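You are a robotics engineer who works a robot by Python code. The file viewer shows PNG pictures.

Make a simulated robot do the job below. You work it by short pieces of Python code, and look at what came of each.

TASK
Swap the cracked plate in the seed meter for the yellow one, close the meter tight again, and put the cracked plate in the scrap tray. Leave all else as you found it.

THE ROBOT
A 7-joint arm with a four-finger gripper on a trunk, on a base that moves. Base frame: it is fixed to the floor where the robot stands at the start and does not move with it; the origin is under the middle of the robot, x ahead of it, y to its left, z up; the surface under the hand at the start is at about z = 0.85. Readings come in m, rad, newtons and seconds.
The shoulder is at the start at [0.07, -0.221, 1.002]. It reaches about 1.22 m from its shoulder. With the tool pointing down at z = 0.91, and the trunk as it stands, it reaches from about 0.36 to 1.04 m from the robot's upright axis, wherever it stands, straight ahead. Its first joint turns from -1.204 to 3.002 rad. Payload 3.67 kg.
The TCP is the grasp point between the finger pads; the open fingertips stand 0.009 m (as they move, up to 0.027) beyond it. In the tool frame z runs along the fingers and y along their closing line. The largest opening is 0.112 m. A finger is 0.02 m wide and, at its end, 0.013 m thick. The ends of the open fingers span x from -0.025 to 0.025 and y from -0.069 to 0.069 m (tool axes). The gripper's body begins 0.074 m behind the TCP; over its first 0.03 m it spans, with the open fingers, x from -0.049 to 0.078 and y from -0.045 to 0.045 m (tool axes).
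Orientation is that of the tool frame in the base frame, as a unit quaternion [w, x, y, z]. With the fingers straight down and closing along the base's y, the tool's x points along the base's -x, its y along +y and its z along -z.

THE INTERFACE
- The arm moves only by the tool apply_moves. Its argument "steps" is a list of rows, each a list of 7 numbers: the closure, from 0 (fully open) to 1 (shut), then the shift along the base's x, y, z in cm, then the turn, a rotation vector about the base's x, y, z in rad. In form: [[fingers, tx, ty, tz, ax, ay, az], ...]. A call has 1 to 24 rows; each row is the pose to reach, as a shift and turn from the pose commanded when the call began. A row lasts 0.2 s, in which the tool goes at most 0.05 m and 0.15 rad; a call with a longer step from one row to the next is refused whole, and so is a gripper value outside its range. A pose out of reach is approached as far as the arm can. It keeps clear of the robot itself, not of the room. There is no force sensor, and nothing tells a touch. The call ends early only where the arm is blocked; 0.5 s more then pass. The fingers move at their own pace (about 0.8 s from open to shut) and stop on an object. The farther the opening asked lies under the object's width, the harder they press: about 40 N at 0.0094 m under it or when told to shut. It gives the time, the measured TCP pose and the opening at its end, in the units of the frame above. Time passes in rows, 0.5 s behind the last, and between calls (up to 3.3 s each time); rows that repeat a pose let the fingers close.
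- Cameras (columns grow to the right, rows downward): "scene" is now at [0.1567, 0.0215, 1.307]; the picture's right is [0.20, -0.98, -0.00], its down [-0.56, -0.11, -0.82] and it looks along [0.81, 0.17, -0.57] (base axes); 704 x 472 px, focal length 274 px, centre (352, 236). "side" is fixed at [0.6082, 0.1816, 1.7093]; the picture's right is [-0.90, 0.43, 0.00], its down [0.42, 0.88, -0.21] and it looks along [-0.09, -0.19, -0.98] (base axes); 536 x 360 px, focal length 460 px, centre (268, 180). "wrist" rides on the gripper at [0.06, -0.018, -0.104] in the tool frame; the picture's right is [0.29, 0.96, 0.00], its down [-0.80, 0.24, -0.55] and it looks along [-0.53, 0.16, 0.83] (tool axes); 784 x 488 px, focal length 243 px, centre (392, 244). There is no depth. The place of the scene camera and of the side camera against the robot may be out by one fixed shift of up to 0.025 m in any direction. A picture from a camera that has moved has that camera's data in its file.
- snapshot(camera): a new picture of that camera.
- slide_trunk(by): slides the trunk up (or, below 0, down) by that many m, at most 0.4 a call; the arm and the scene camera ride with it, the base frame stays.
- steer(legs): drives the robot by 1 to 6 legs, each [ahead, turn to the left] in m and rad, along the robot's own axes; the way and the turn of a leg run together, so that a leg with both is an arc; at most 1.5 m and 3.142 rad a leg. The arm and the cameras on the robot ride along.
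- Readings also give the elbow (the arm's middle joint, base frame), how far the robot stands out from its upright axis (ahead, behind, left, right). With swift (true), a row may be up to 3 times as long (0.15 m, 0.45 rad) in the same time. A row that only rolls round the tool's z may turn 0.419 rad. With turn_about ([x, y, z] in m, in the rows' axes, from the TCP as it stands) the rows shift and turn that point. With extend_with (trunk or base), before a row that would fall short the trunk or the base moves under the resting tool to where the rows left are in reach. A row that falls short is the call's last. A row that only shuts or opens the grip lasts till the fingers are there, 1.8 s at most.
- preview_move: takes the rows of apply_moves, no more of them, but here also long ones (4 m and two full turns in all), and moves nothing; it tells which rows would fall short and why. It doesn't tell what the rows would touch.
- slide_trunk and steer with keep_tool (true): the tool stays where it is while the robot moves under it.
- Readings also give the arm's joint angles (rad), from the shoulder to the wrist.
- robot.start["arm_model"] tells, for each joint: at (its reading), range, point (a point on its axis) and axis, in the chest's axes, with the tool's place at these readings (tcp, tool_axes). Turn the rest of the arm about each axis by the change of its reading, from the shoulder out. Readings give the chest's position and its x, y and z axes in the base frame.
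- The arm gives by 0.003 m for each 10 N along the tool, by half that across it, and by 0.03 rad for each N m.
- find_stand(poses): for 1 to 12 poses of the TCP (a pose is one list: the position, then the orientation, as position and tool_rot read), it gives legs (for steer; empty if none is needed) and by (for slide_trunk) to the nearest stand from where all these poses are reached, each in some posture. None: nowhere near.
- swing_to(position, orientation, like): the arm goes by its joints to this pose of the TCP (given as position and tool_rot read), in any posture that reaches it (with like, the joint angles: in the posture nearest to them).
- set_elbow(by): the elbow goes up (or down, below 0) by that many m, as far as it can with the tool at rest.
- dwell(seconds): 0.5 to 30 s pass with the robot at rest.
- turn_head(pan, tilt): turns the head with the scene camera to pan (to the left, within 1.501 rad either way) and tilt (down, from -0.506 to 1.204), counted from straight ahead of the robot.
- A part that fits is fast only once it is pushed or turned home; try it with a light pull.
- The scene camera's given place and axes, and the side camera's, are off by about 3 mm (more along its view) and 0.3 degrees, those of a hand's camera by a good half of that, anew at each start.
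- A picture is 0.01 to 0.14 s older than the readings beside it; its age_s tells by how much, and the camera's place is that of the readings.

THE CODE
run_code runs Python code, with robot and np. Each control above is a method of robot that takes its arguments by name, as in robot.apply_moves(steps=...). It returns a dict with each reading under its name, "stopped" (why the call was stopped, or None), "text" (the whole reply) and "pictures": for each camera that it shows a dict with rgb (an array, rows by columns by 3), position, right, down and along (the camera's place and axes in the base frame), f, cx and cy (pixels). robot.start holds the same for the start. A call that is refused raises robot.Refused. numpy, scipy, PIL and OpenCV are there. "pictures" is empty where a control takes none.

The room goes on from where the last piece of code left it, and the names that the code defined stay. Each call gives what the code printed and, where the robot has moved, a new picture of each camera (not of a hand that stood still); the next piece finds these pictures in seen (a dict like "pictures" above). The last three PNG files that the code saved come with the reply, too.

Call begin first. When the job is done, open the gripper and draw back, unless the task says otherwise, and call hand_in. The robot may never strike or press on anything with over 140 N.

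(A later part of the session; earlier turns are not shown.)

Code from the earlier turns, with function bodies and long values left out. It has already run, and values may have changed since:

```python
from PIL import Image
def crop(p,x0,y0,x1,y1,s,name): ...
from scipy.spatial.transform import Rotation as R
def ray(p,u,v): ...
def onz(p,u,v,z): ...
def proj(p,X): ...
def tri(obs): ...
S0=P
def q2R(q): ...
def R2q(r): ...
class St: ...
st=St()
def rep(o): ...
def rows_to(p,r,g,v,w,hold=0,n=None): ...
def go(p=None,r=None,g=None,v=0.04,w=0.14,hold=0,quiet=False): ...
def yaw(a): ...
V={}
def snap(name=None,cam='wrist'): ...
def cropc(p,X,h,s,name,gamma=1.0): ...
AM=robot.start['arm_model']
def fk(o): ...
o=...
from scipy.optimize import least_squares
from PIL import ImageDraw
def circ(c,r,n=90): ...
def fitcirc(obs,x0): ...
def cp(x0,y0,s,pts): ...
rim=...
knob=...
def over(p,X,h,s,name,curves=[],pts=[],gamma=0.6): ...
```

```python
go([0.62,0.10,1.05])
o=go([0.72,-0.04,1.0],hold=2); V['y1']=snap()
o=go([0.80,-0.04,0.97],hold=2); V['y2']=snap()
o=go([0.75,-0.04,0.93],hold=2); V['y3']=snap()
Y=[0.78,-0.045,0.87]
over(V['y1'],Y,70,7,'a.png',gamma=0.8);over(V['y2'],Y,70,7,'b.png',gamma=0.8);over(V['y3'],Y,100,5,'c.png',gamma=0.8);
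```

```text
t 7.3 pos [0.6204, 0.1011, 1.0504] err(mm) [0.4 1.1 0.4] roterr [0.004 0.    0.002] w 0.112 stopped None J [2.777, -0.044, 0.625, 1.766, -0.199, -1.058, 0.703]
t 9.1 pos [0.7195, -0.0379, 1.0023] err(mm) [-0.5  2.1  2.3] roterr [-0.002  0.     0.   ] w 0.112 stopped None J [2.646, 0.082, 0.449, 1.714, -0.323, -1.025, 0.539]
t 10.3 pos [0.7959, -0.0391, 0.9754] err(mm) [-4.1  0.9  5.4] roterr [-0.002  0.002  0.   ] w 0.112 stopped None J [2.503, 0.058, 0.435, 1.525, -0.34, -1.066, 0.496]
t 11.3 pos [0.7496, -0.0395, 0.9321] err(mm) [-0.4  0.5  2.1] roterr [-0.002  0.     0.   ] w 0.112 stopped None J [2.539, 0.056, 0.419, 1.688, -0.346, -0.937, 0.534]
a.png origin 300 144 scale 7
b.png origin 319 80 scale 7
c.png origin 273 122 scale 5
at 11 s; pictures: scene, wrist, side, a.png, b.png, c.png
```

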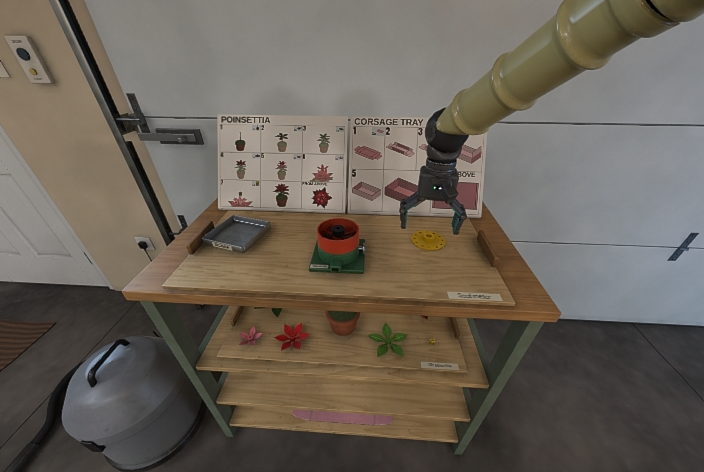

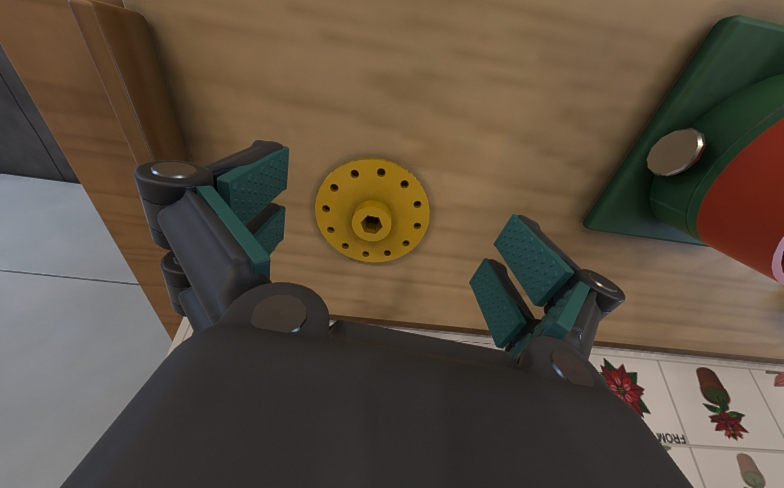

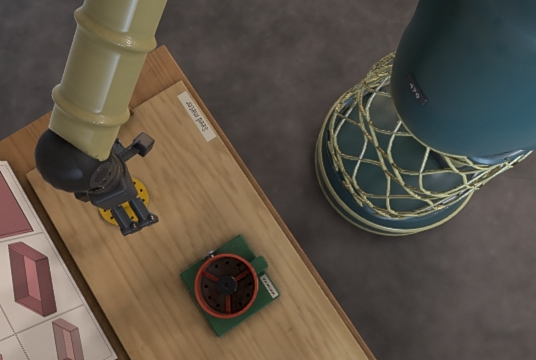

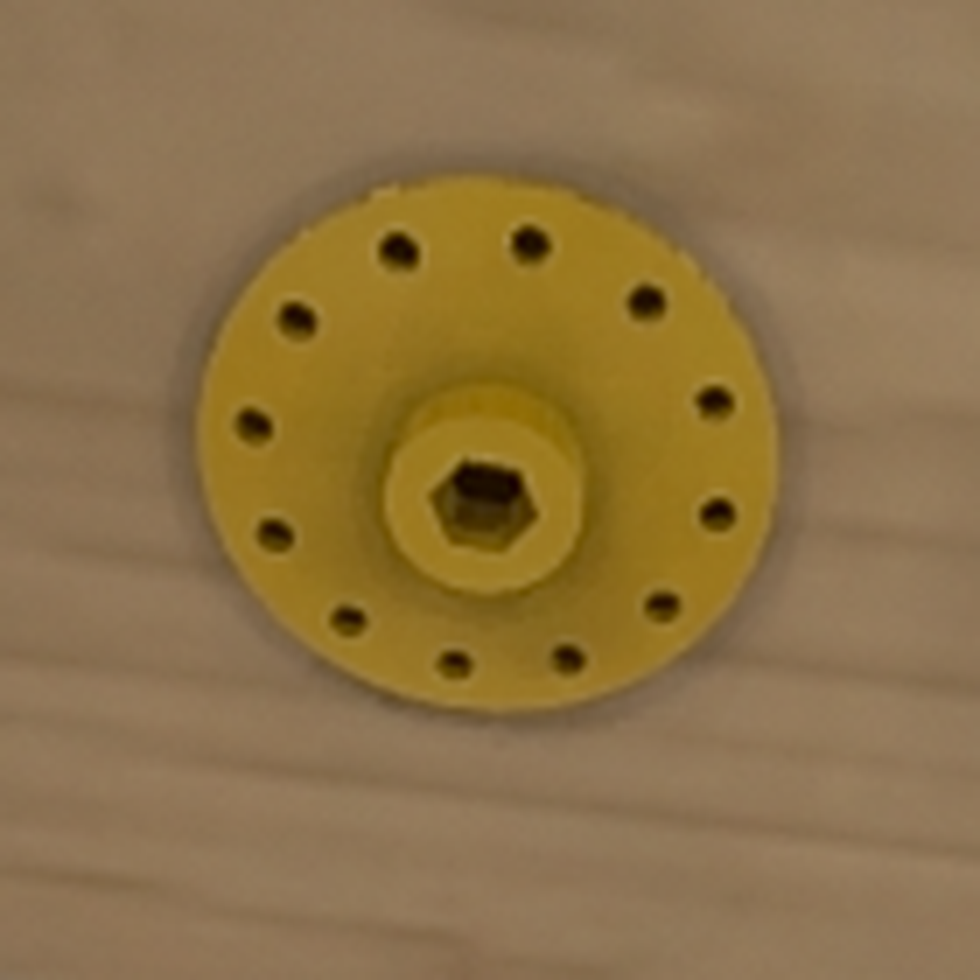

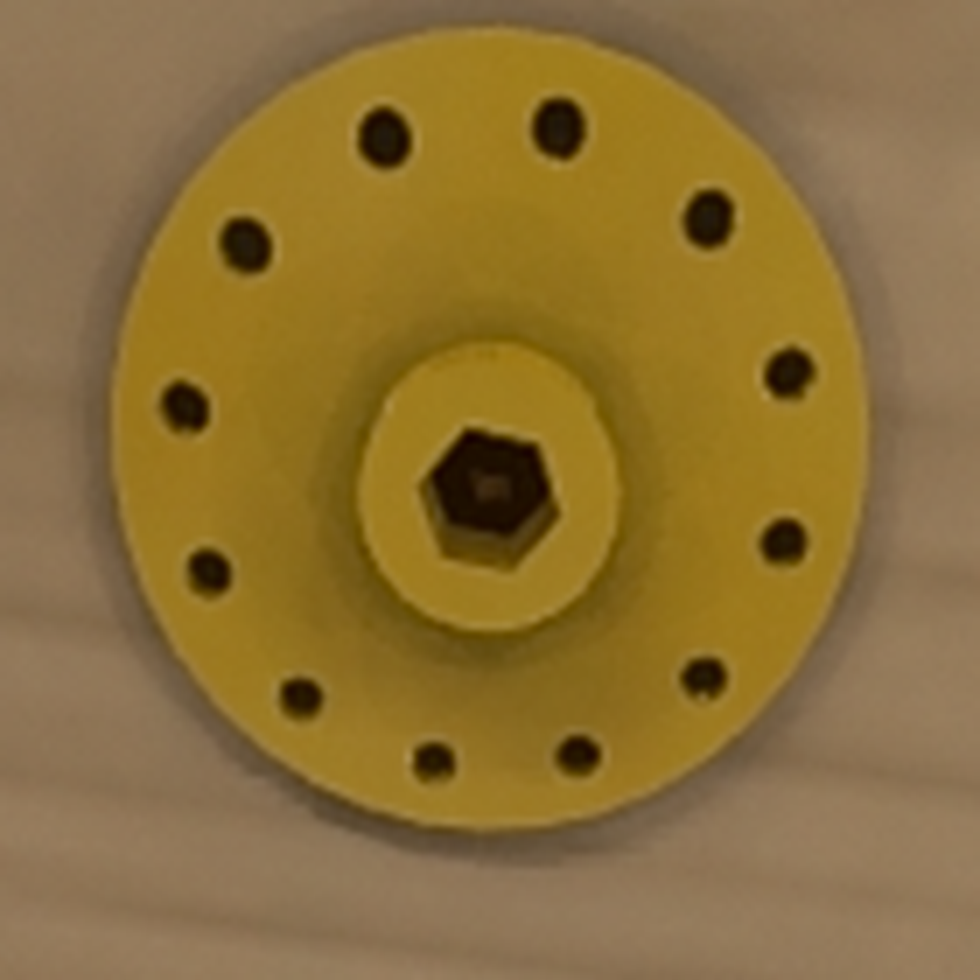

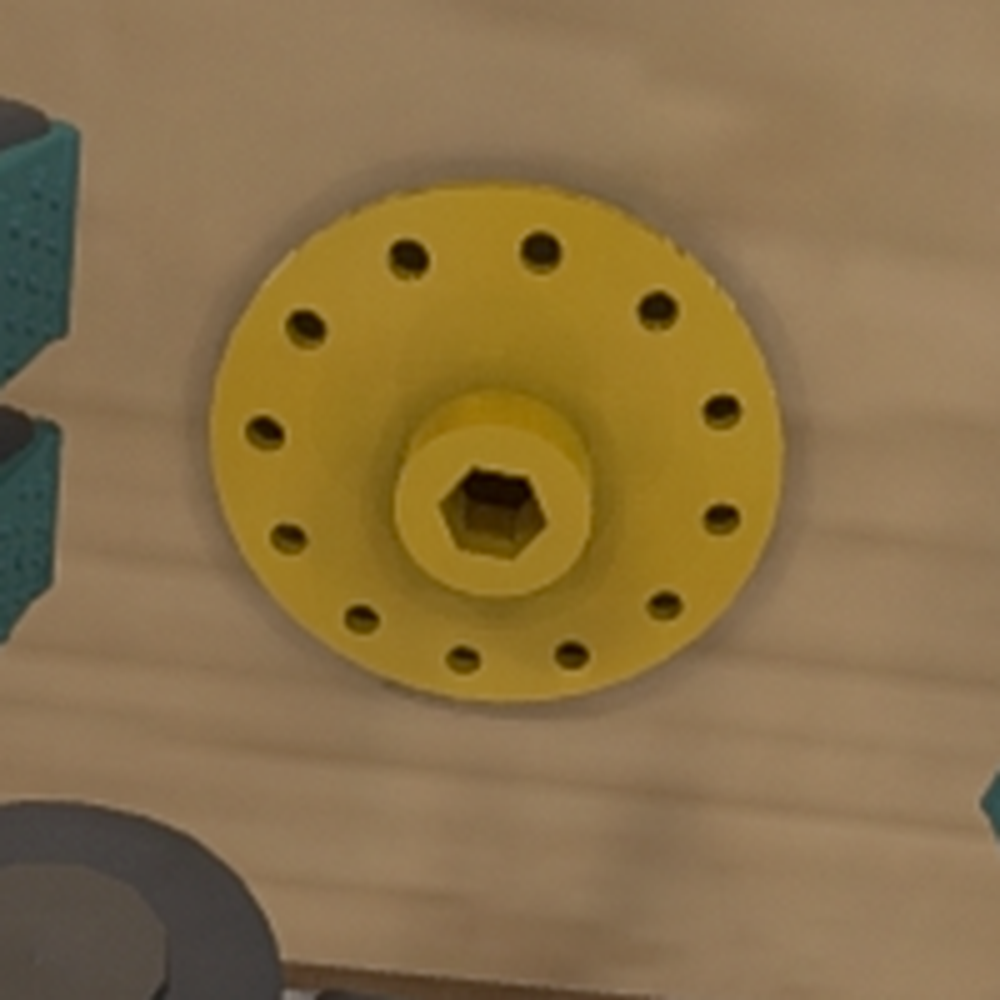

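```python
h1=cp(300,144,7,[(398,250),(530,243),(647,302),(715,402),(718,514),(662,606),(568,659),(455,664),(348,620),(276,535),(253,425),(297,320)])
h2=cp(319,80,7,[(385,137),(559,128),(708,218),(789,372),(784,541),(704,677),(578,755),(434,762),(301,697),(210,573),(185,407),(246,244)])
h3=cp(273,122,5,[(409,258),(541,251),(658,310),(722,411),(722,519),(665,606),(572,655),(463,659),(362,619),(288,538),(265,432),(306,328)])
H=np.array([tri([(V['y1'],*a),(V['y2'],*b),(V['y3'],*c)])[0] for a,b,c in zip(h1,h2,h3)])
Yc=H.mean(0);print(Yc,H[:,2],np.linalg.norm(H-Yc,axis=1),np.degrees(np.arctan2(H[:,1]-Yc[1],H[:,0]-Yc[0]))%30)
x1=cp(300,144,7,[(464,457),(519,465),(540,513),(508,554),(452,546),(430,499)])
x2=cp(319,80,7,[(467,427),(539,441),(561,513),(512,573),(442,561),(418,489)])
x3=cp(273,122,5,[(473,465),(528,472),(548,519),(516,560),(460,552),(438,506)])
X=np.array([tri([(V['y1'],*a),(V['y2'],*b),(V['y3'],*c)])[0] for a,b,c in zip(x1,x2,x3)])
Xc=X.mean(0);print(Xc,X[:,2],np.linalg.norm(X-Xc,axis=1),np.degrees(np.arctan2(X[:,1]-Xc[1],X[:,0]-Xc[0]))%60)
for k,pts in [('y1',cp(300,144,7,[(198,440),(778,450),(490,712),(470,176)])),('y2',cp(319,80,7,[(112,430),(868,420),(490,830),(490,27)]))]:
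    print([np.linalg.norm(onz(V[k],u,v,Yc[2])-Yc).round(4) for u,v in pts])
print([np.linalg.norm(onz(V['y2'],u,v,Xc[2])-Xc).round(4) for u,v in cp(319,80,7,[(359,495),(620,495),(490,633)])])
# dark plate holes
hd=cp(292,57,5,[(516,297),(720,331),(774,424),(771,528),(552,680),(468,643),(394,467),(430,366)])
D=np.array([onz(V['w3'],u,v,0.904) for u,v in hd]); c=np.array([0.666,0.1743,0.904])
print(np.linalg.norm(D-c,axis=1),np.degrees(np.arctan2(D[:,1]-c[1],D[:,0]-c[0]))%30)
```

```text
[ 0.7796 -0.046   0.8629] [0.8624 0.8617 0.8622 0.863  0.8633 0.8636 0.8632 0.8631 0.8637 0.8629
 0.8628 0.8632] [0.0369 0.0367 0.0368 0.037  0.037  0.0368 0.037  0.0369 0.0366 0.037
 0.037  0.037 ] [4.8034 4.622  4.4344 4.7064 4.78   4.8534 4.7543 4.6596 4.4002 4.9617
 4.7981 4.6321]
[ 0.7801 -0.0458  0.8742] [0.8741 0.8733 0.8737 0.8746 0.8748 0.8749] [0.0085 0.0085 0.0084 0.0086 0.0086 0.0085] [35.2156 36.6399 37.0613 36.4826 36.569  36.132 ]
[np.float64(0.0453), np.float64(0.0455), np.float64(0.0459), np.float64(0.0463)]
[np.float64(0.0452), np.float64(0.0454), np.float64(0.0459), np.float64(0.0451)]
[np.float64(0.0151), np.float64(0.015), np.float64(0.0152)]
[0.0366 0.0369 0.0371 0.0369 0.0369 0.0364 0.0363 0.0367] [7.738  7.8772 7.6274 7.9579 8.6497 8.5317 7.6865 7.7444]
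at 11 s; pictures: none, as the robot has not moved
```

```python
go([0.70,0.0,1.0])
def toolcam(p,o):
    r=q2R(o['tool_rot']).inv(); q=dict(p)
    q['position']=r.apply(np.array(p['position'])-o['position'])
    for k in('right','down','along'): q[k]=r.apply(p[k])
    return q
G={}
for g in (0.0,0.6,0.73):
    o=go(g=g,hold=4); p=snap(); G[g]=(toolcam(p,o),o['width']); print(G[g][0]['position'],G[g][0]['along'])
    snap('sc%.2f'%g,'scene')
crop(G[0.6][0],250,100,550,350,4,'a.png');crop(G[0.73][0],250,100,550,350,4,'b.png')
u,v=proj(V['sc0.60'],st.p);crop(V['sc0.60'],int(u-50),int(v-70),int(u+50),int(v+30),9,'c.png')
```

```text
t 13.0 pos [0.6988, 0.0008, 1.0023] err(mm) [-1.2  0.8  2.3] roterr [-0.002  0.     0.   ] w 0.112 stopped None J [2.663, 0.04, 0.487, 1.737, -0.295, -1.012, 0.585]
t 14.5 pos [0.699, 0.0005, 1.0019] err(mm) [-1.   0.5  1.9] roterr [-0.002  0.     0.   ] w 0.112 stopped None J [2.663, 0.04, 0.487, 1.737, -0.295, -1.011, 0.585]
[ 0.0607 -0.0185 -0.105 ] [-0.5316  0.1619  0.8314]
t 16.3 pos [0.6989, 0.001, 1.0013] err(mm) [-1.1  1.   1.3] roterr [0. 0. 0.] w 0.0442 stopped None J [2.662, 0.04, 0.487, 1.737, -0.295, -1.011, 0.583]
[ 0.0606 -0.0194 -0.1043] [-0.5302  0.1605  0.8326]
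t 17.7 pos [0.6987, 0.0001, 1.0008] err(mm) [-1.3  0.1  0.8] roterr [0.    0.002 0.   ] w 0.0303 stopped None J [2.663, 0.042, 0.485, 1.738, -0.295, -1.009, 0.583]
[ 0.0604 -0.0186 -0.1039] [-0.5322  0.1594  0.8315]
at 18 s; pictures: scene, wrist, side, a.png, b.png, c.png
```

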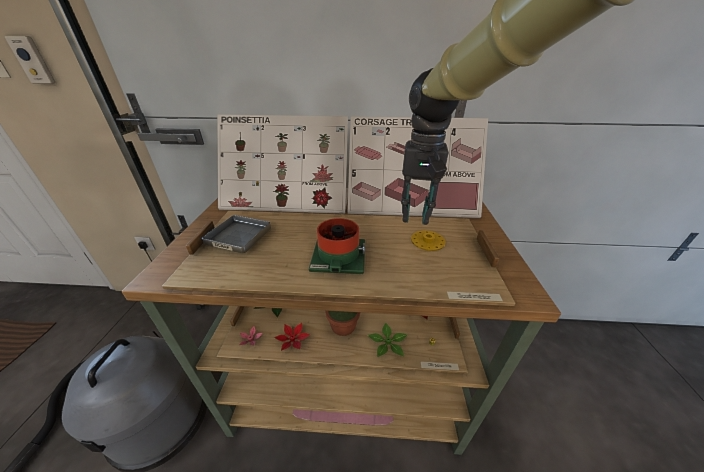

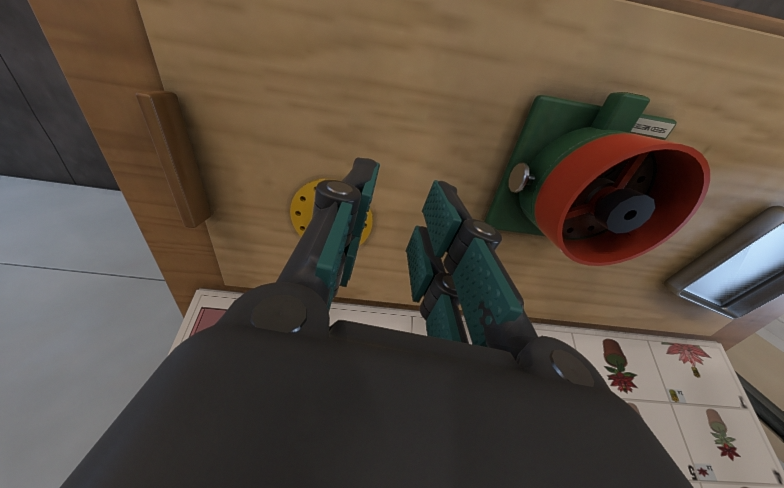

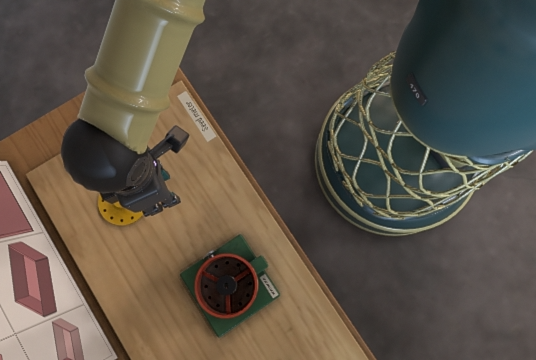

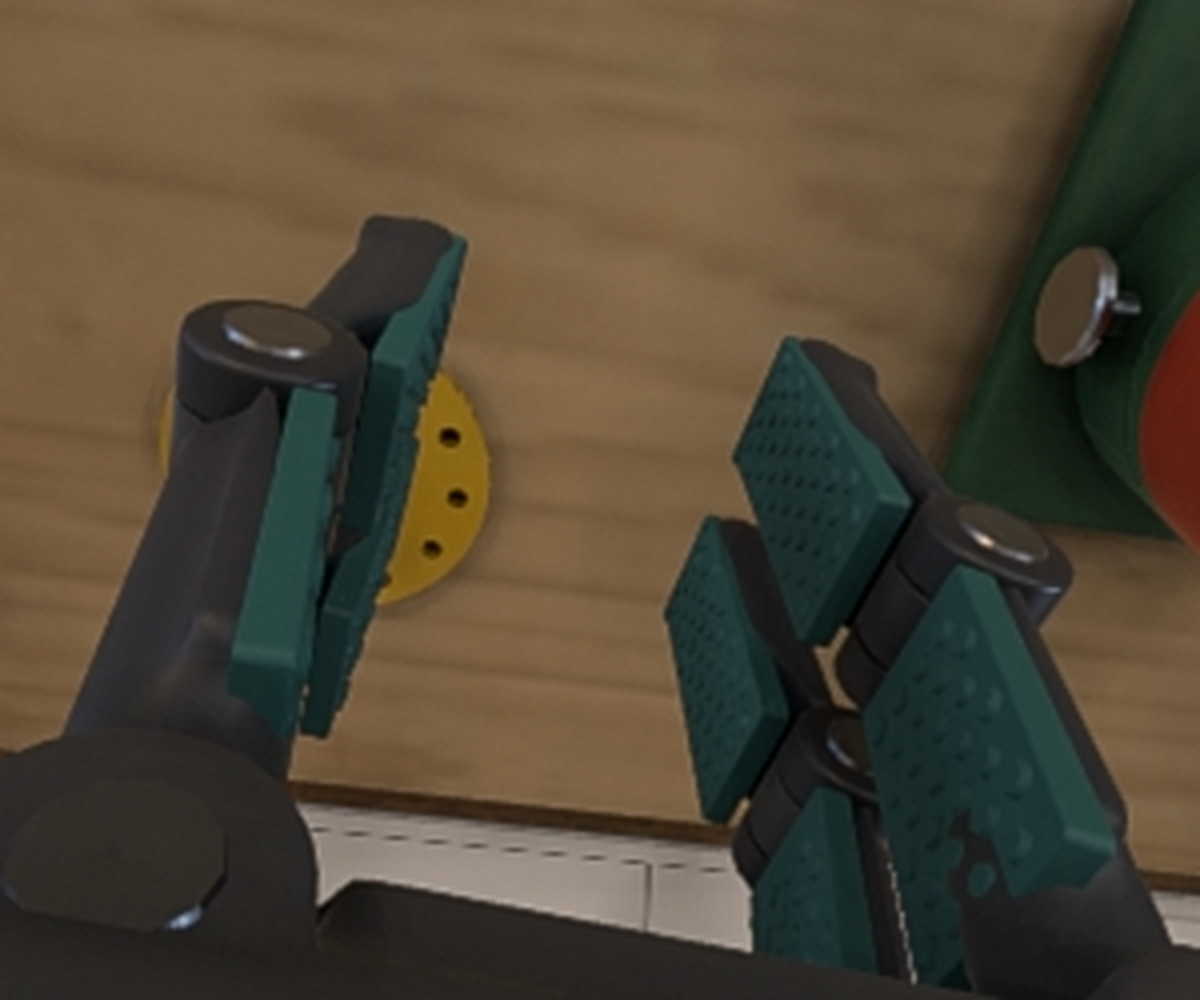

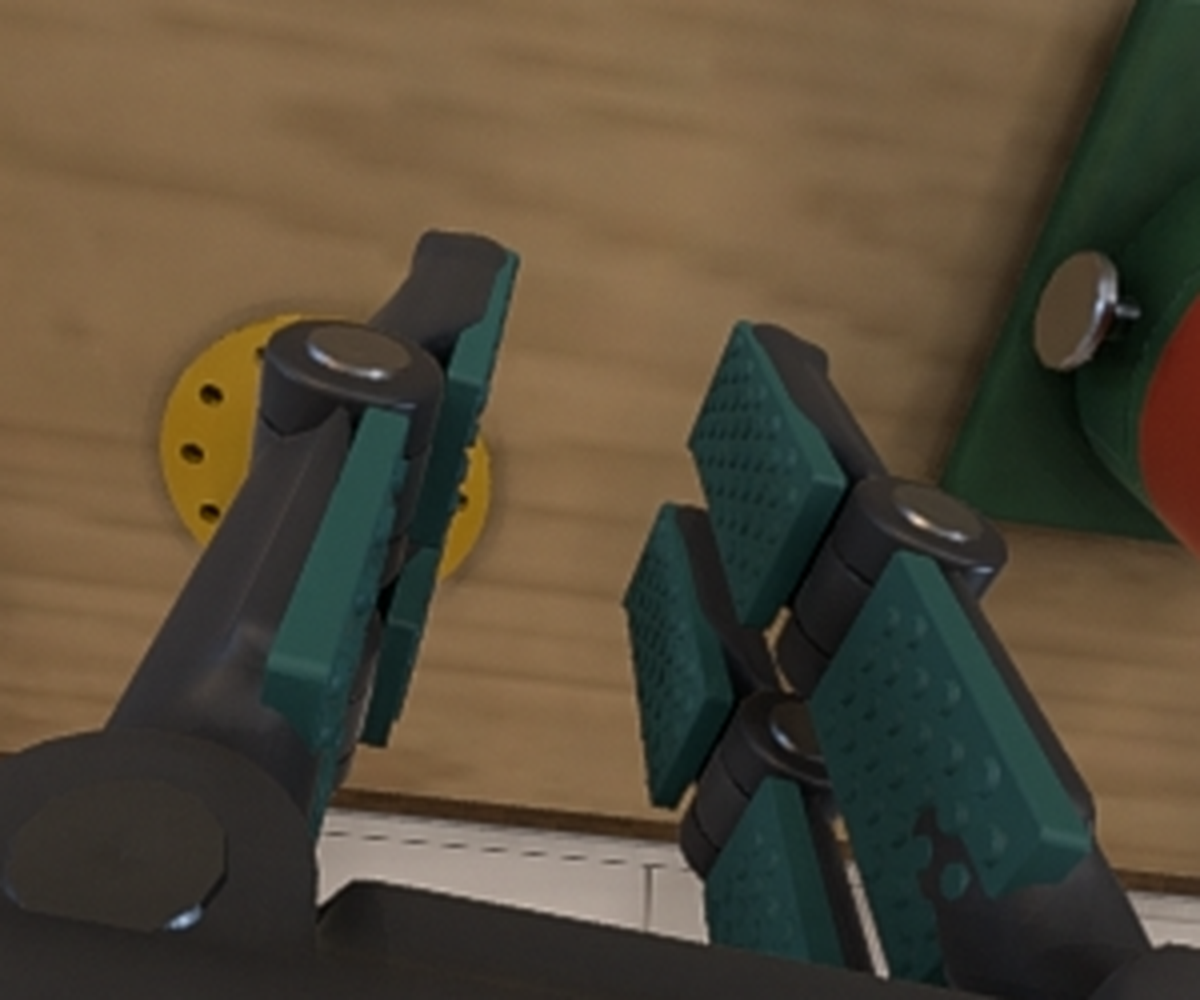

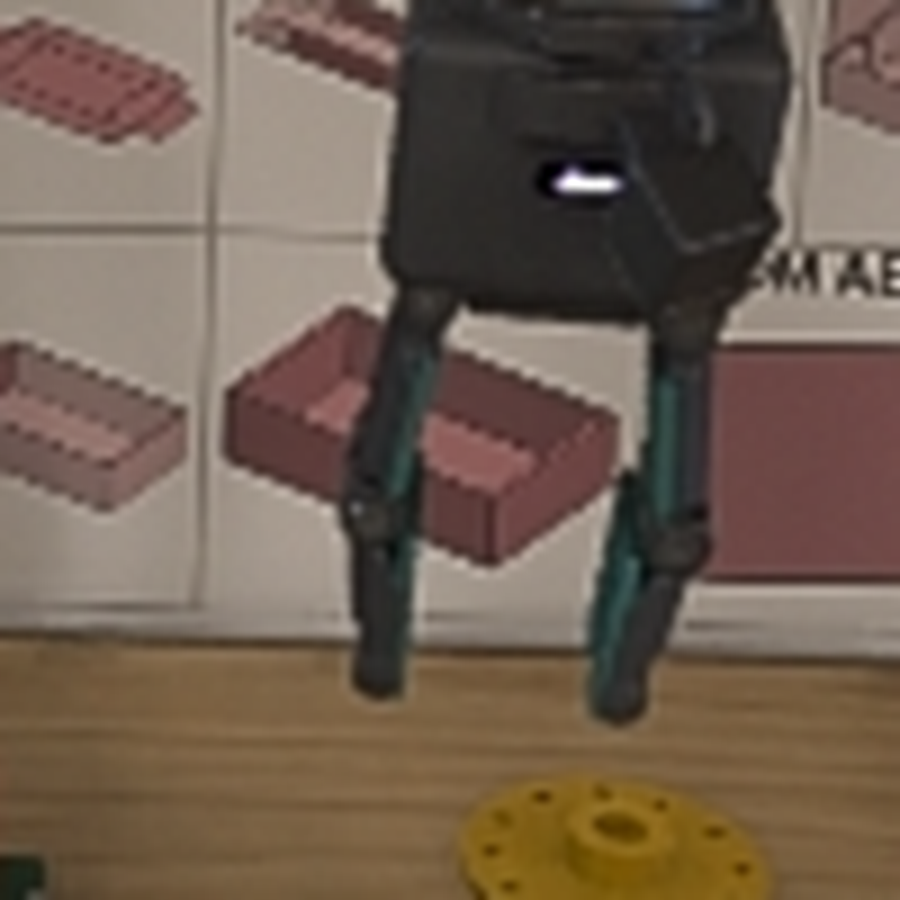

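```python
def onplane(p,u,v,ax,val):
    o,d=ray(p,u,v); return o+d*(val-o[ax])/d[ax]
TC=dict(G[0.6][0])
for k in('position','right','down','along'): TC[k]=np.mean([G[g][0][k] for g in G],0)
print(TC['position'])
for g,pts in {0.6:[(788,339),(733,458),(708,517),(665,612),(466,240),(893,500),(813,645)],0.73:[(740,322),(689,443),(665,505),(624,603),(519,254),(828,484),(752,629)]}.items():
    w=G[g][1]; print('w',w)
    for (u,v),x,s in zip(cp(250,100,4,pts),[0.025,0.005,-0.005,-0.025,0.025,0.025,0.005],[1,1,1,1,-1,1,1]):
        print(onplane(TC,u,v,0,x),onplane(TC,u,v,1,s*w/2))
print('open')
for (u,v),x,s in zip(cp(250,100,4,[(1053,458),(975,577),(940,635),(877,728),(155,195),(146,353),(140,430),(135,552)]),[0.025,0.005,-0.005,-0.025]*2,[1,1,1,1,-1,-1,-1,-1]):
    print(onplane(TC,u,v,0,x),onplane(TC,u,v,1,s*0.056))
```

```text
[ 0.0606 -0.0188 -0.1044]
w 0.0442
[0.025  0.0229 0.0221] [0.0257 0.0221 0.0196]
[0.005  0.0235 0.0251] [0.0069 0.0221 0.0207]
[-0.005   0.0233  0.0241] [-0.0031  0.0221  0.0203]
[-0.025   0.0238  0.0261] [-0.0216  0.0221  0.0209]
[ 0.025  -0.0216  0.0229] [ 0.0189 -0.0221  0.0448]
[ 0.025   0.0253 -0.0209] [ 0.0275  0.0221 -0.0269]
[ 0.005   0.0263 -0.019 ] [ 0.0102  0.0221 -0.027 ]
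w 0.0303
[0.025  0.0161 0.0232] [0.026  0.0152 0.0196]
[0.005  0.0167 0.0261] [0.0074 0.0152 0.0204]
[-0.005   0.0164  0.0243] [-0.0027  0.0152  0.0198]
[-0.025   0.0166  0.0257] [-0.0215  0.0152  0.0204]
[ 0.025  -0.0146  0.0238] [ 0.0293 -0.0152  0.0082]
[ 0.025   0.0182 -0.0214] [ 0.0279  0.0152 -0.0282]
[ 0.005   0.0191 -0.0188] [ 0.0107  0.0152 -0.0276]
open
[0.025  0.0556 0.0054] [0.0248 0.056  0.006 ]
[0.005  0.057  0.0077] [0.0057 0.056  0.0063]
[-0.005   0.0568  0.007 ] [-0.0043  0.056   0.0058]
[-0.025   0.0573  0.0085] [-0.0235  0.056   0.0066]
[ 0.025  -0.0543  0.0051] [ 0.0233 -0.056   0.0104]
[ 0.005  -0.0552  0.0083] [ 0.0038 -0.056   0.0107]
[-0.005  -0.055   0.0072] [-0.0068 -0.056   0.0102]
[-0.025  -0.0552  0.0088] [-0.0269 -0.056   0.0112]
at 18 s; pictures: none, as the robot has not moved
```

```python
TCp=TC['position'].copy()
def meas(o,p=None):
    # best estimate of the TCP: reading and camera place averaged
    a=np.array(o['position'])
    if p is None: return a
    b=np.array(p['position'])-q2R(o['tool_rot']).apply(TCp)
    return (a+b)/2
def settle(t,n=4,tol=0.0007,axes=(1,1,1),gain=0.7):
    t=np.array(t,float)
    for i in range(n):
        e=(t-np.array(st.last['position']))*np.array(axes)
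        if np.abs(e).max()<tol: break
        go(st.p+e*gain,hold=1,quiet=True)
    print('settled',st.last['position'],'res',np.round((np.array(st.last['position'])-t)*1000,1),'cmd off',np.round((st.p-t)*1000,1),'n',i)
st.yaw=0.0
def turn(a,p=None,g=None,w=0.3,hold=0,quiet=False):
    # turn about the vertical to absolute yaw a
    p0=st.p.copy(); p=p0 if p is None else np.array(p,float); a0=st.yaw
    m=int(np.ceil(abs(a-a0)/3.0-1e-9)) or 1
    for i in range(m):
        f=(i+1)/m
        o=go(p0+(p-p0)*f,yaw(a0+(a-a0)*f),g,w=w,hold=hold if i==m-1 else 0,quiet=quiet or i<m-1)
        st.yaw=a0+(a-a0)*f
        if o['stopped']:
            d=(st.r*yaw(st.yaw).inv()).as_rotvec()[2]; st.yaw+=d; break
    return o
K=np.array([0.666,0.1743,0.9437])
go([0.68,0.05,1.03],g=0.55)
go([K[0],K[1],1.03]); go([K[0],K[1],0.995],hold=3)
CAL=[]
for a in (0,1.6,3.2,-1.6):
    o=turn(a,hold=4); p=snap(); CAL.append((p,o))
ims=[over(p,K,45,6,None,pts=[K]) for p,o in CAL]
def sheet(ims,name,cols=2):
    w,h=ims[0].size; rows=(len(ims)+cols-1)//cols
    I=Image.new('RGB',(w*cols,h*rows))
    for i,m in enumerate(ims): I.paste(m,((i%cols)*w,(i//cols)*h))
    I.save(name)
sheet(ims,'a.png')
for p,o in CAL: print((proj(p,K)-45).astype(int),proj(p,K))
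```

```text
t 18.6 pos [0.6818, 0.0495, 1.0317] err(mm) [ 1.8 -0.5  1.7] roterr [-0.002  0.     0.   ] w 0.0505 stopped None J [2.693, -0.005, 0.548, 1.703, -0.258, -1.059, 0.632]
t 19.9 pos [0.6635, 0.1716, 1.0341] err(mm) [-2.5 -2.7  4.1] roterr [-0.004  0.002  0.   ] w 0.0505 stopped None J [2.667, -0.157, 0.644, 1.578, -0.185, -1.1, 0.728]
t 20.8 pos [0.6629, 0.1747, 1.0011] err(mm) [-3.1  0.4  6.1] roterr [0.    0.002 0.   ] w 0.0505 stopped None J [2.644, -0.175, 0.635, 1.609, -0.185, -1.038, 0.733]
t 21.9 pos [0.6627, 0.1746, 1.0014] err(mm) [-3.3  0.3  6.4] roterr [0.    0.002 0.   ] w 0.0505 stopped None J [2.644, -0.175, 0.635, 1.609, -0.185, -1.038, 0.733]
t 24.0 pos [0.6644, 0.1759, 0.9979] err(mm) [-1.6  1.6  2.9] roterr [ 0.    -0.006  0.002] w 0.0505 stopped None J [2.421, 0.038, 0.944, 1.606, -0.646, -1.169, -0.525]
t 26.1 pos [0.6655, 0.1747, 0.9953] err(mm) [-0.5  0.4  0.3] roterr [ 0.004 -0.002 -0.   ] w 0.0505 stopped None J [2.19, 0.161, 1.237, 1.609, -0.958, -1.367, -1.92]
t 30.7 pos [0.6657, 0.1756, 0.9946] err(mm) [-0.3  1.3 -0.4] roterr [-0.001  0.001  0.004] w 0.0505 stopped None J [2.642, -0.188, 0.621, 1.606, -0.169, -1.031, 2.316]
[345 148] [390.9153 193.5424]
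[346 145] [391.8032 190.5928]
[346 148] [391.8861 193.828 ]
[347 150] [392.9906 195.0831]
at 31 s; pictures: scene, wrist, side, a.png
```

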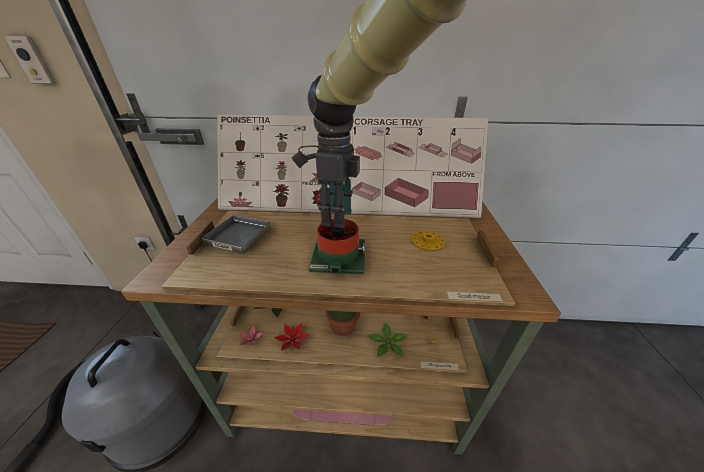

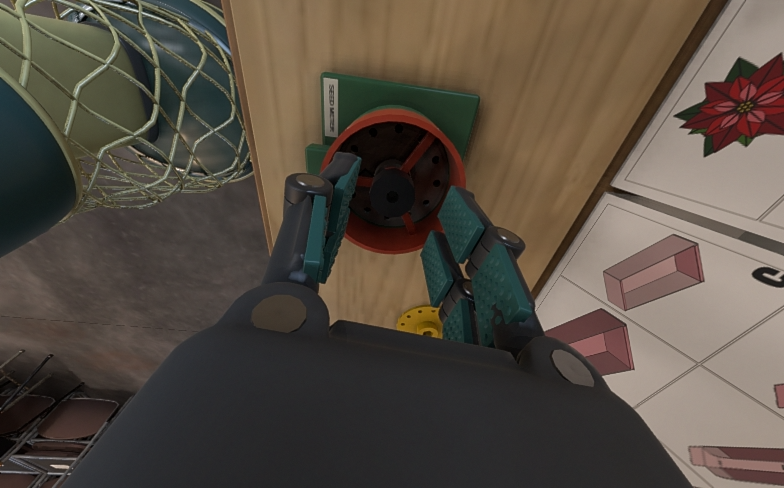

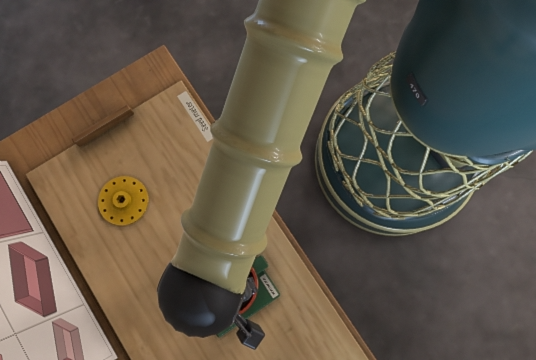

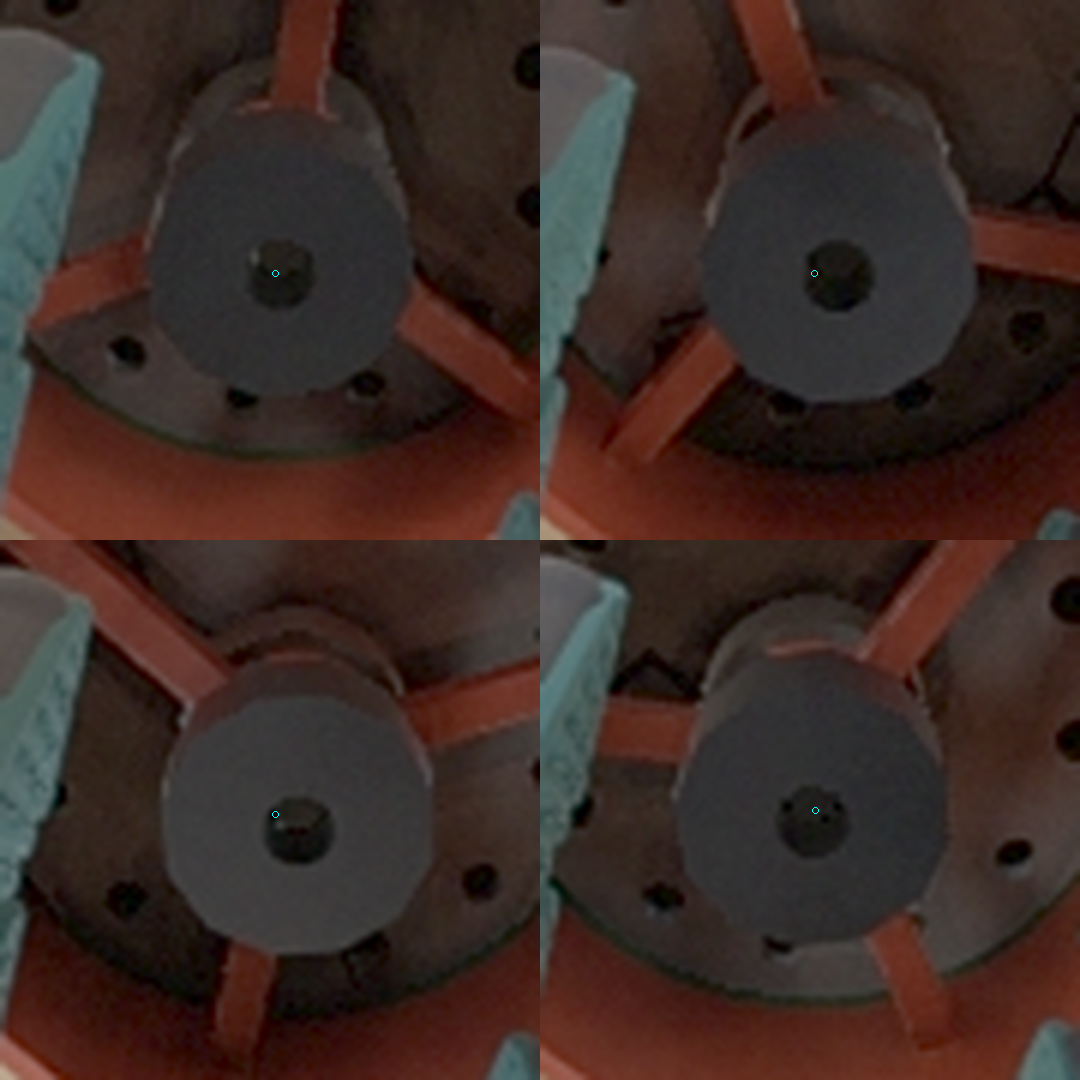

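```python
obs=[(CAL[0][0],345+280/6,148+273/6),(CAL[1][0],346+299/6,145+275/6),(CAL[2][0],346+298/6,148+289/6),(CAL[3][0],347+274/6,150+280/6),
(V['w3'],292+598/5,57+558/5),(V['w4'],273+582/5,137+567/5),(V['w2'],276+568/5,91+546/5),(S0['wrist'],540+620/5,180+523/5)]
def corr(p,x):
    q=dict(p); M=np.array([p['right'],p['down'],p['along']]).T
    q['position']=np.array(p['position'])+M@x[:3]
    M2=M@R.from_rotvec(x[3:6]).as_matrix()
    q['right'],q['down'],q['along']=M2.T
    return q
def res(x):
    out=[]
    for p,u,v in obs:
        q=corr(p,x[3:]); d=np.linalg.norm(x[:3]-q['position']); out+=list((proj(q,x[:3])-[u,v])*d/243/0.0005)
    return out+list(x[3:6]/0.0018)+list(x[6:9]/0.003)
s=least_squares(res,np.r_[K,np.zeros(6)],x_scale=0.001); print(s.x,np.round(s.fun,1))
HE=s.x[3:].copy(); K=s.x[:3].copy()
TC2=corr(TC,HE); print(TC2['position'])
for (u,v),x in zip(cp(250,100,4,[(740,322),(519,254)]),[0.025,0.025]): print(onplane(TC2,u,v,0,x))
```

```text
[ 0.6652  0.173   0.9435 -0.0015 -0.0007 -0.0005  0.0003  0.0013  0.0032] [-0.7 -0.6 -0.8 -0.7 -0.9  0.5  0.7  1.2  0.  -0.2  1.2 -0.5  0.4 -0.5
 -0.   0.4 -0.8 -0.4 -0.3  0.1  0.4  1.1]
[ 0.0609 -0.0205 -0.1044]
[0.025  0.0151 0.0247]
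[ 0.025  -0.016   0.0256]
at 31 s; pictures: none, as the robot has not moved
```

```python
def gw(w): return float(np.clip(1-w/0.112,0,1))
def wsnap(name=None):
    p=corr(snap(),HE)
    if name: V[name]=p
    return p
turn(-2.1,g=gw(0.040),hold=2)
go([K[0],K[1],0.978],v=0.01,hold=2); settle([K[0],K[1],0.978])
go(st.p+[0,0,-0.012],v=0.004,hold=1); settle([K[0],K[1],0.966])
go(st.p+[0,0,-0.011],v=0.004,hold=1); settle([K[0],K[1],0.955])
p=wsnap('k0'); over(p,K,110,4,'a.png',curves=[circ(K,0.0155)],pts=[K]);
```

```text
t 31.8 pos [0.6654, 0.1751, 0.9946] err(mm) [-0.6  0.8 -0.4] roterr [-0.002  0.003 -0.002] w 0.0404 stopped None J [2.683, -0.244, 0.559, 1.607, -0.059, -1.025, 2.735]
t 32.7 pos [0.6648, 0.1745, 0.9782] err(mm) [-0.4  1.5  0.2] roterr [-0.     0.004  0.001] w 0.0404 stopped None J [2.669, -0.253, 0.552, 1.621, -0.056, -0.995, 2.73]
settled [0.6651, 0.1726, 0.9777] res [-0.1 -0.4 -0.3] cmd off [-0.2 -1.4 -0.6] n 3
t 35.6 pos [0.6663, 0.1715, 0.9666] err(mm) [ 1.2 -0.1  1.2] roterr [-0.     0.004  0.001] w 0.0404 stopped None J [2.648, -0.236, 0.569, 1.635, -0.098, -0.974, 2.761]
settled [0.6644, 0.1733, 0.965] res [-0.8  0.3 -1. ] cmd off [ 0.7 -0.4 -0.8] n 3
t 38.9 pos [0.6669, 0.1723, 0.9569] err(mm) [ 1.  -0.3  2.7] roterr [-0.     0.004  0.001] w 0.0404 stopped None J [2.637, -0.244, 0.564, 1.637, -0.096, -0.958, 2.758]
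settled [0.6651, 0.1734, 0.9556] res [-0.1  0.4  0.6] cmd off [ 0.5 -1.1 -0.2] n 3
a.png origin 287 111 scale 4
at 41 s; pictures: scene, wrist, side, a.png
```

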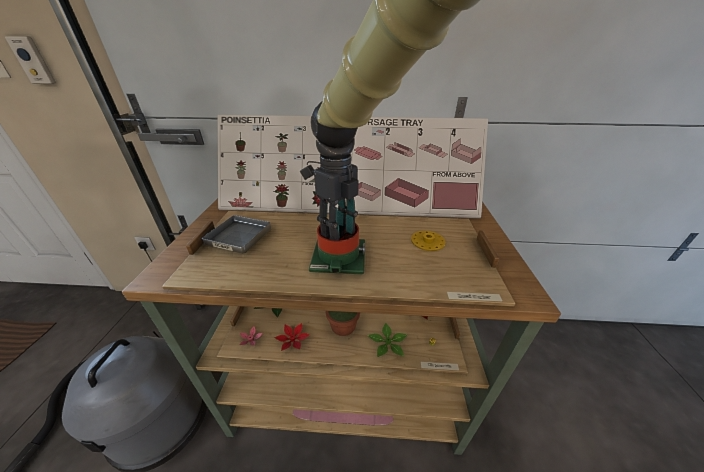

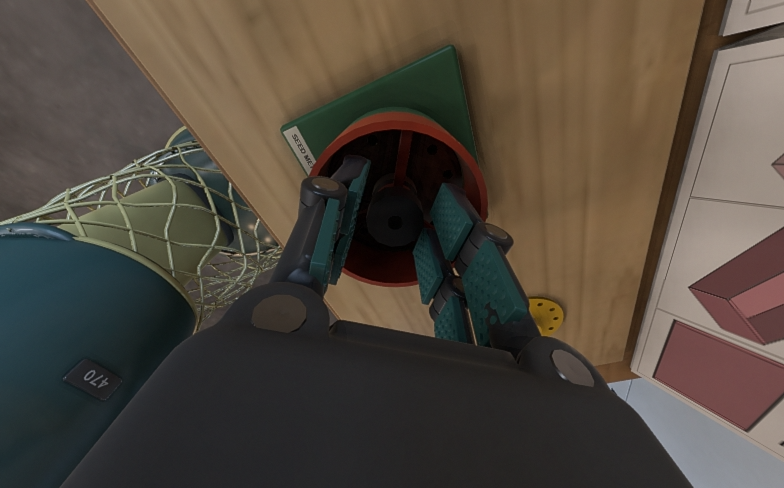

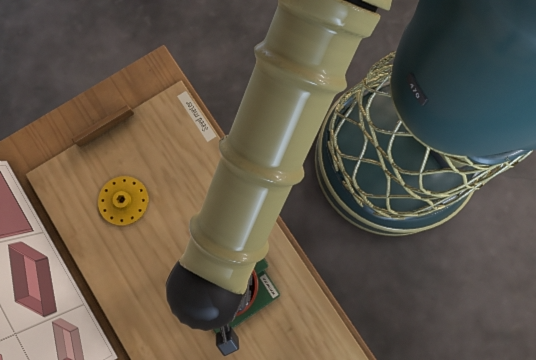

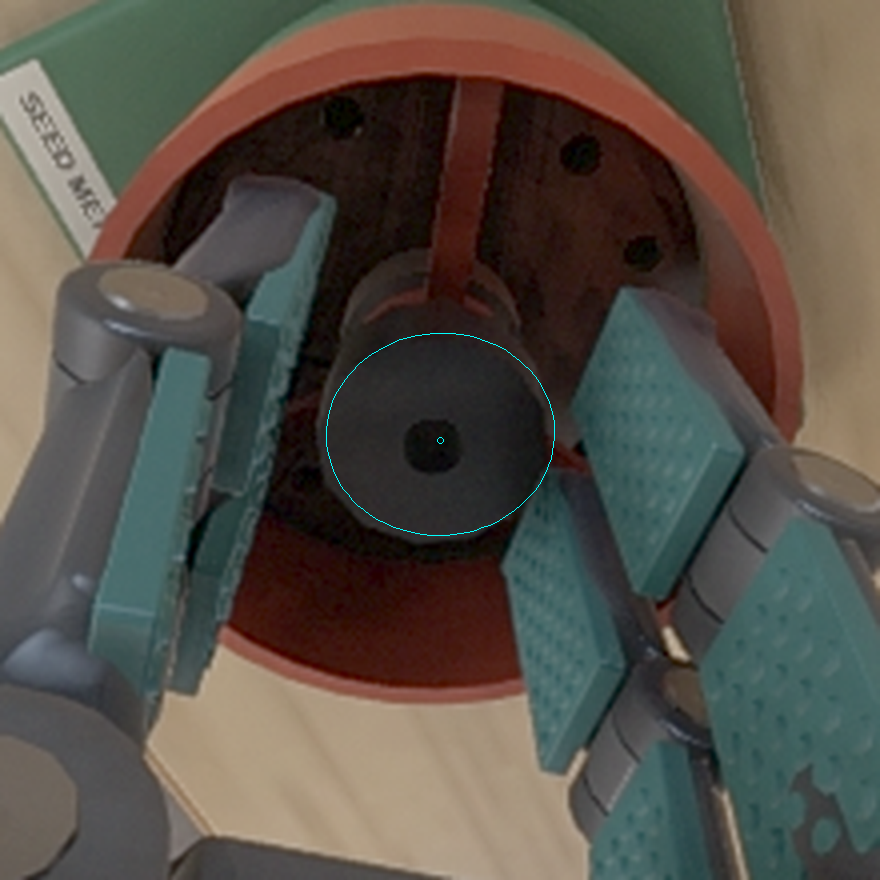

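```python
o=go(g=gw(0.017),hold=4)
p=wsnap('k1'); i1=over(p,K,130,3,None,curves=[circ(K,0.0155)],pts=[K])
o=turn(-1.5,w=0.1,hold=2)
p=wsnap('k2')
base_pts=[[0.6121,0.1018,0.8639]]
i2=over(p,K,130,3,None,curves=[circ(K,0.0155)],pts=[K]+base_pts)
sheet([i1,i2],'a.png')
```

```text
t 41.9 pos [0.6654, 0.1732, 0.9556] err(mm) [-0.3  1.2  0.8] roterr [-0.002  0.003  0.001] w 0.0284 stopped None J [2.641, -0.246, 0.562, 1.642, -0.094, -0.955, 2.759]
t 43.6 pos [0.6641, 0.1743, 0.956] err(mm) [-1.6  2.3  1.2] roterr [-0.006 -0.003 -0.   ] w 0.0284 stopped None J [2.567, -0.145, 0.675, 1.642, -0.304, -0.981, 2.321]
at 44 s; pictures: scene, wrist, side, a.png
```

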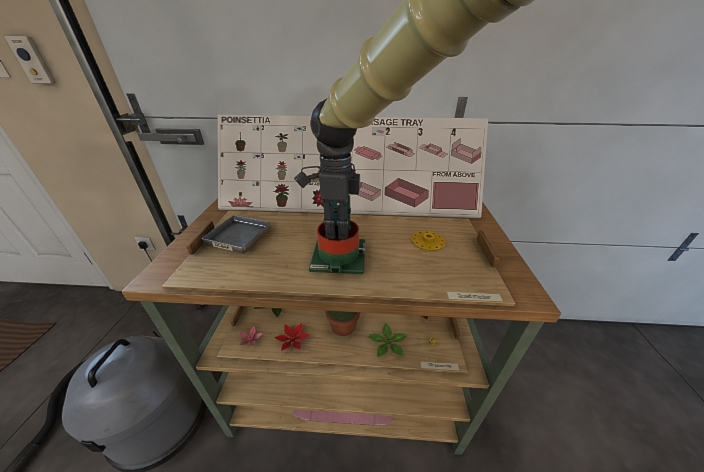

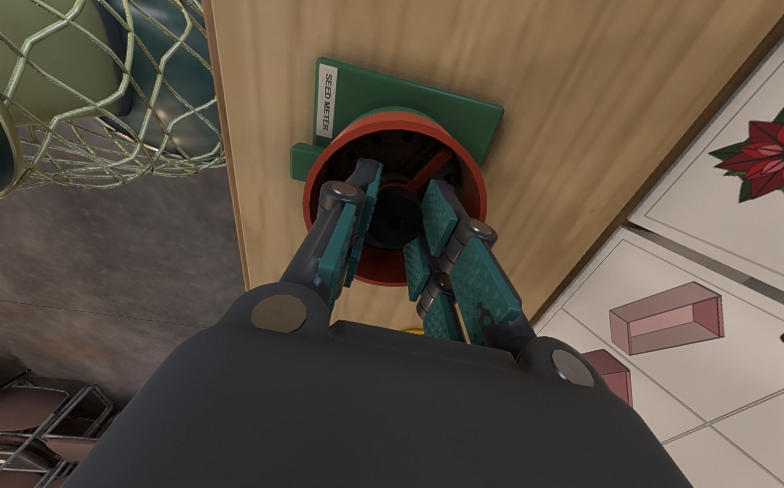

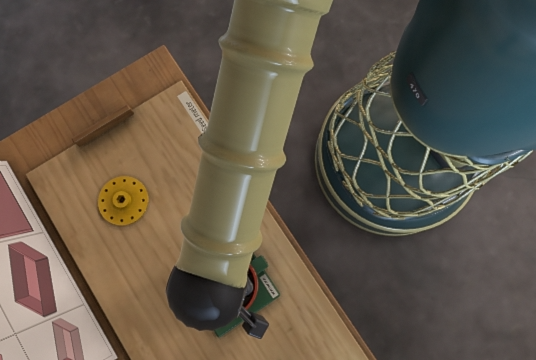

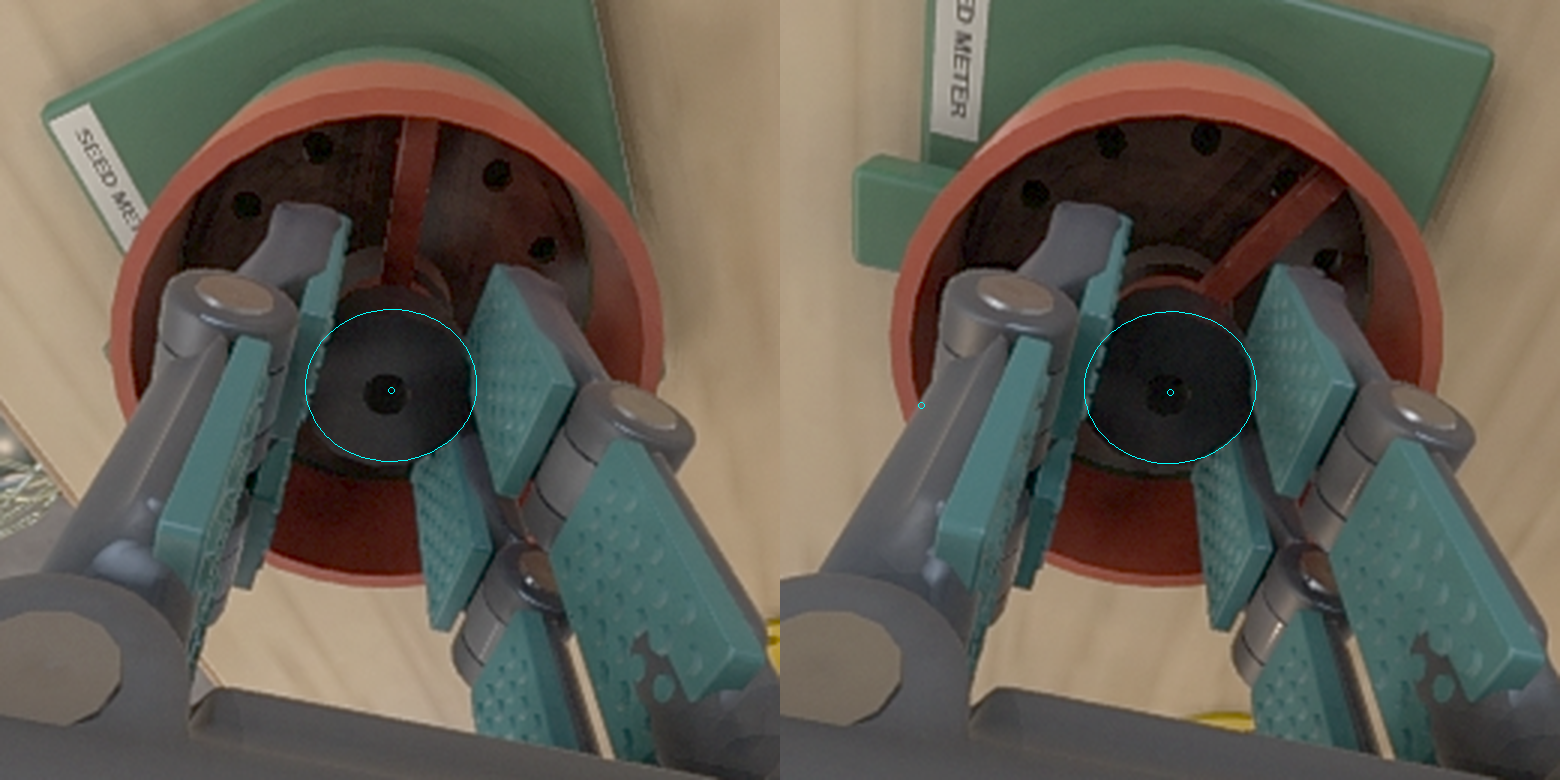

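```python
st.p0=st.p.copy()
ims=[]
for i,a in enumerate([-0.5,0.5,1.5,2.5,3.5]):
    tgt=np.array([0.6650,0.1735,st.p[2]+0.0005])
    o=turn(a,p=tgt,w=0.2,hold=1)
    if o['stopped']: break
    p=wsnap(); ims.append(over(p,K,90,3,None,curves=[circ(K,0.0155)],pts=[K]))
sheet(ims,'a.png',3); print(st.p)
```

```text
t 45.0 pos [0.6645, 0.1744, 0.9561] err(mm) [-0.5  0.9  0.8] roterr [-0.    -0.002  0.001] w 0.0284 stopped None J [2.429, -0.002, 0.866, 1.644, -0.604, -1.072, 1.545]
t 46.3 pos [0.6658, 0.1741, 0.9565] err(mm) [0.8 0.6 0.7] roterr [-0.001 -0.002 -0.003] w 0.0281 stopped None J [2.29, 0.098, 1.049, 1.642, -0.829, -1.197, 0.702]
t 47.6 pos [0.6655, 0.1743, 0.9567] err(mm) [0.5 0.8 0.4] roterr [-0.    -0.003 -0.001] w 0.0281 stopped None J [2.157, 0.159, 1.211, 1.642, -0.995, -1.318, -0.199]
t 49.0 pos [0.6647, 0.1742, 0.9563] err(mm) [-0.3  0.7 -0.5] roterr [ 0.001 -0.004  0.001] w 0.0281 stopped None J [2.039, 0.195, 1.354, 1.646, -1.121, -1.429, -1.133]
t 50.4 pos [0.6647, 0.1738, 0.9565] err(mm) [-0.3  0.3 -0.8] roterr [ 0.004 -0.001  0.001] w 0.0281 stopped None J [1.948, 0.211, 1.468, 1.642, -1.204, -1.522, -2.096]
[0.665  0.1735 0.9573]
at 50 s; pictures: scene, wrist, side, a.png
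```

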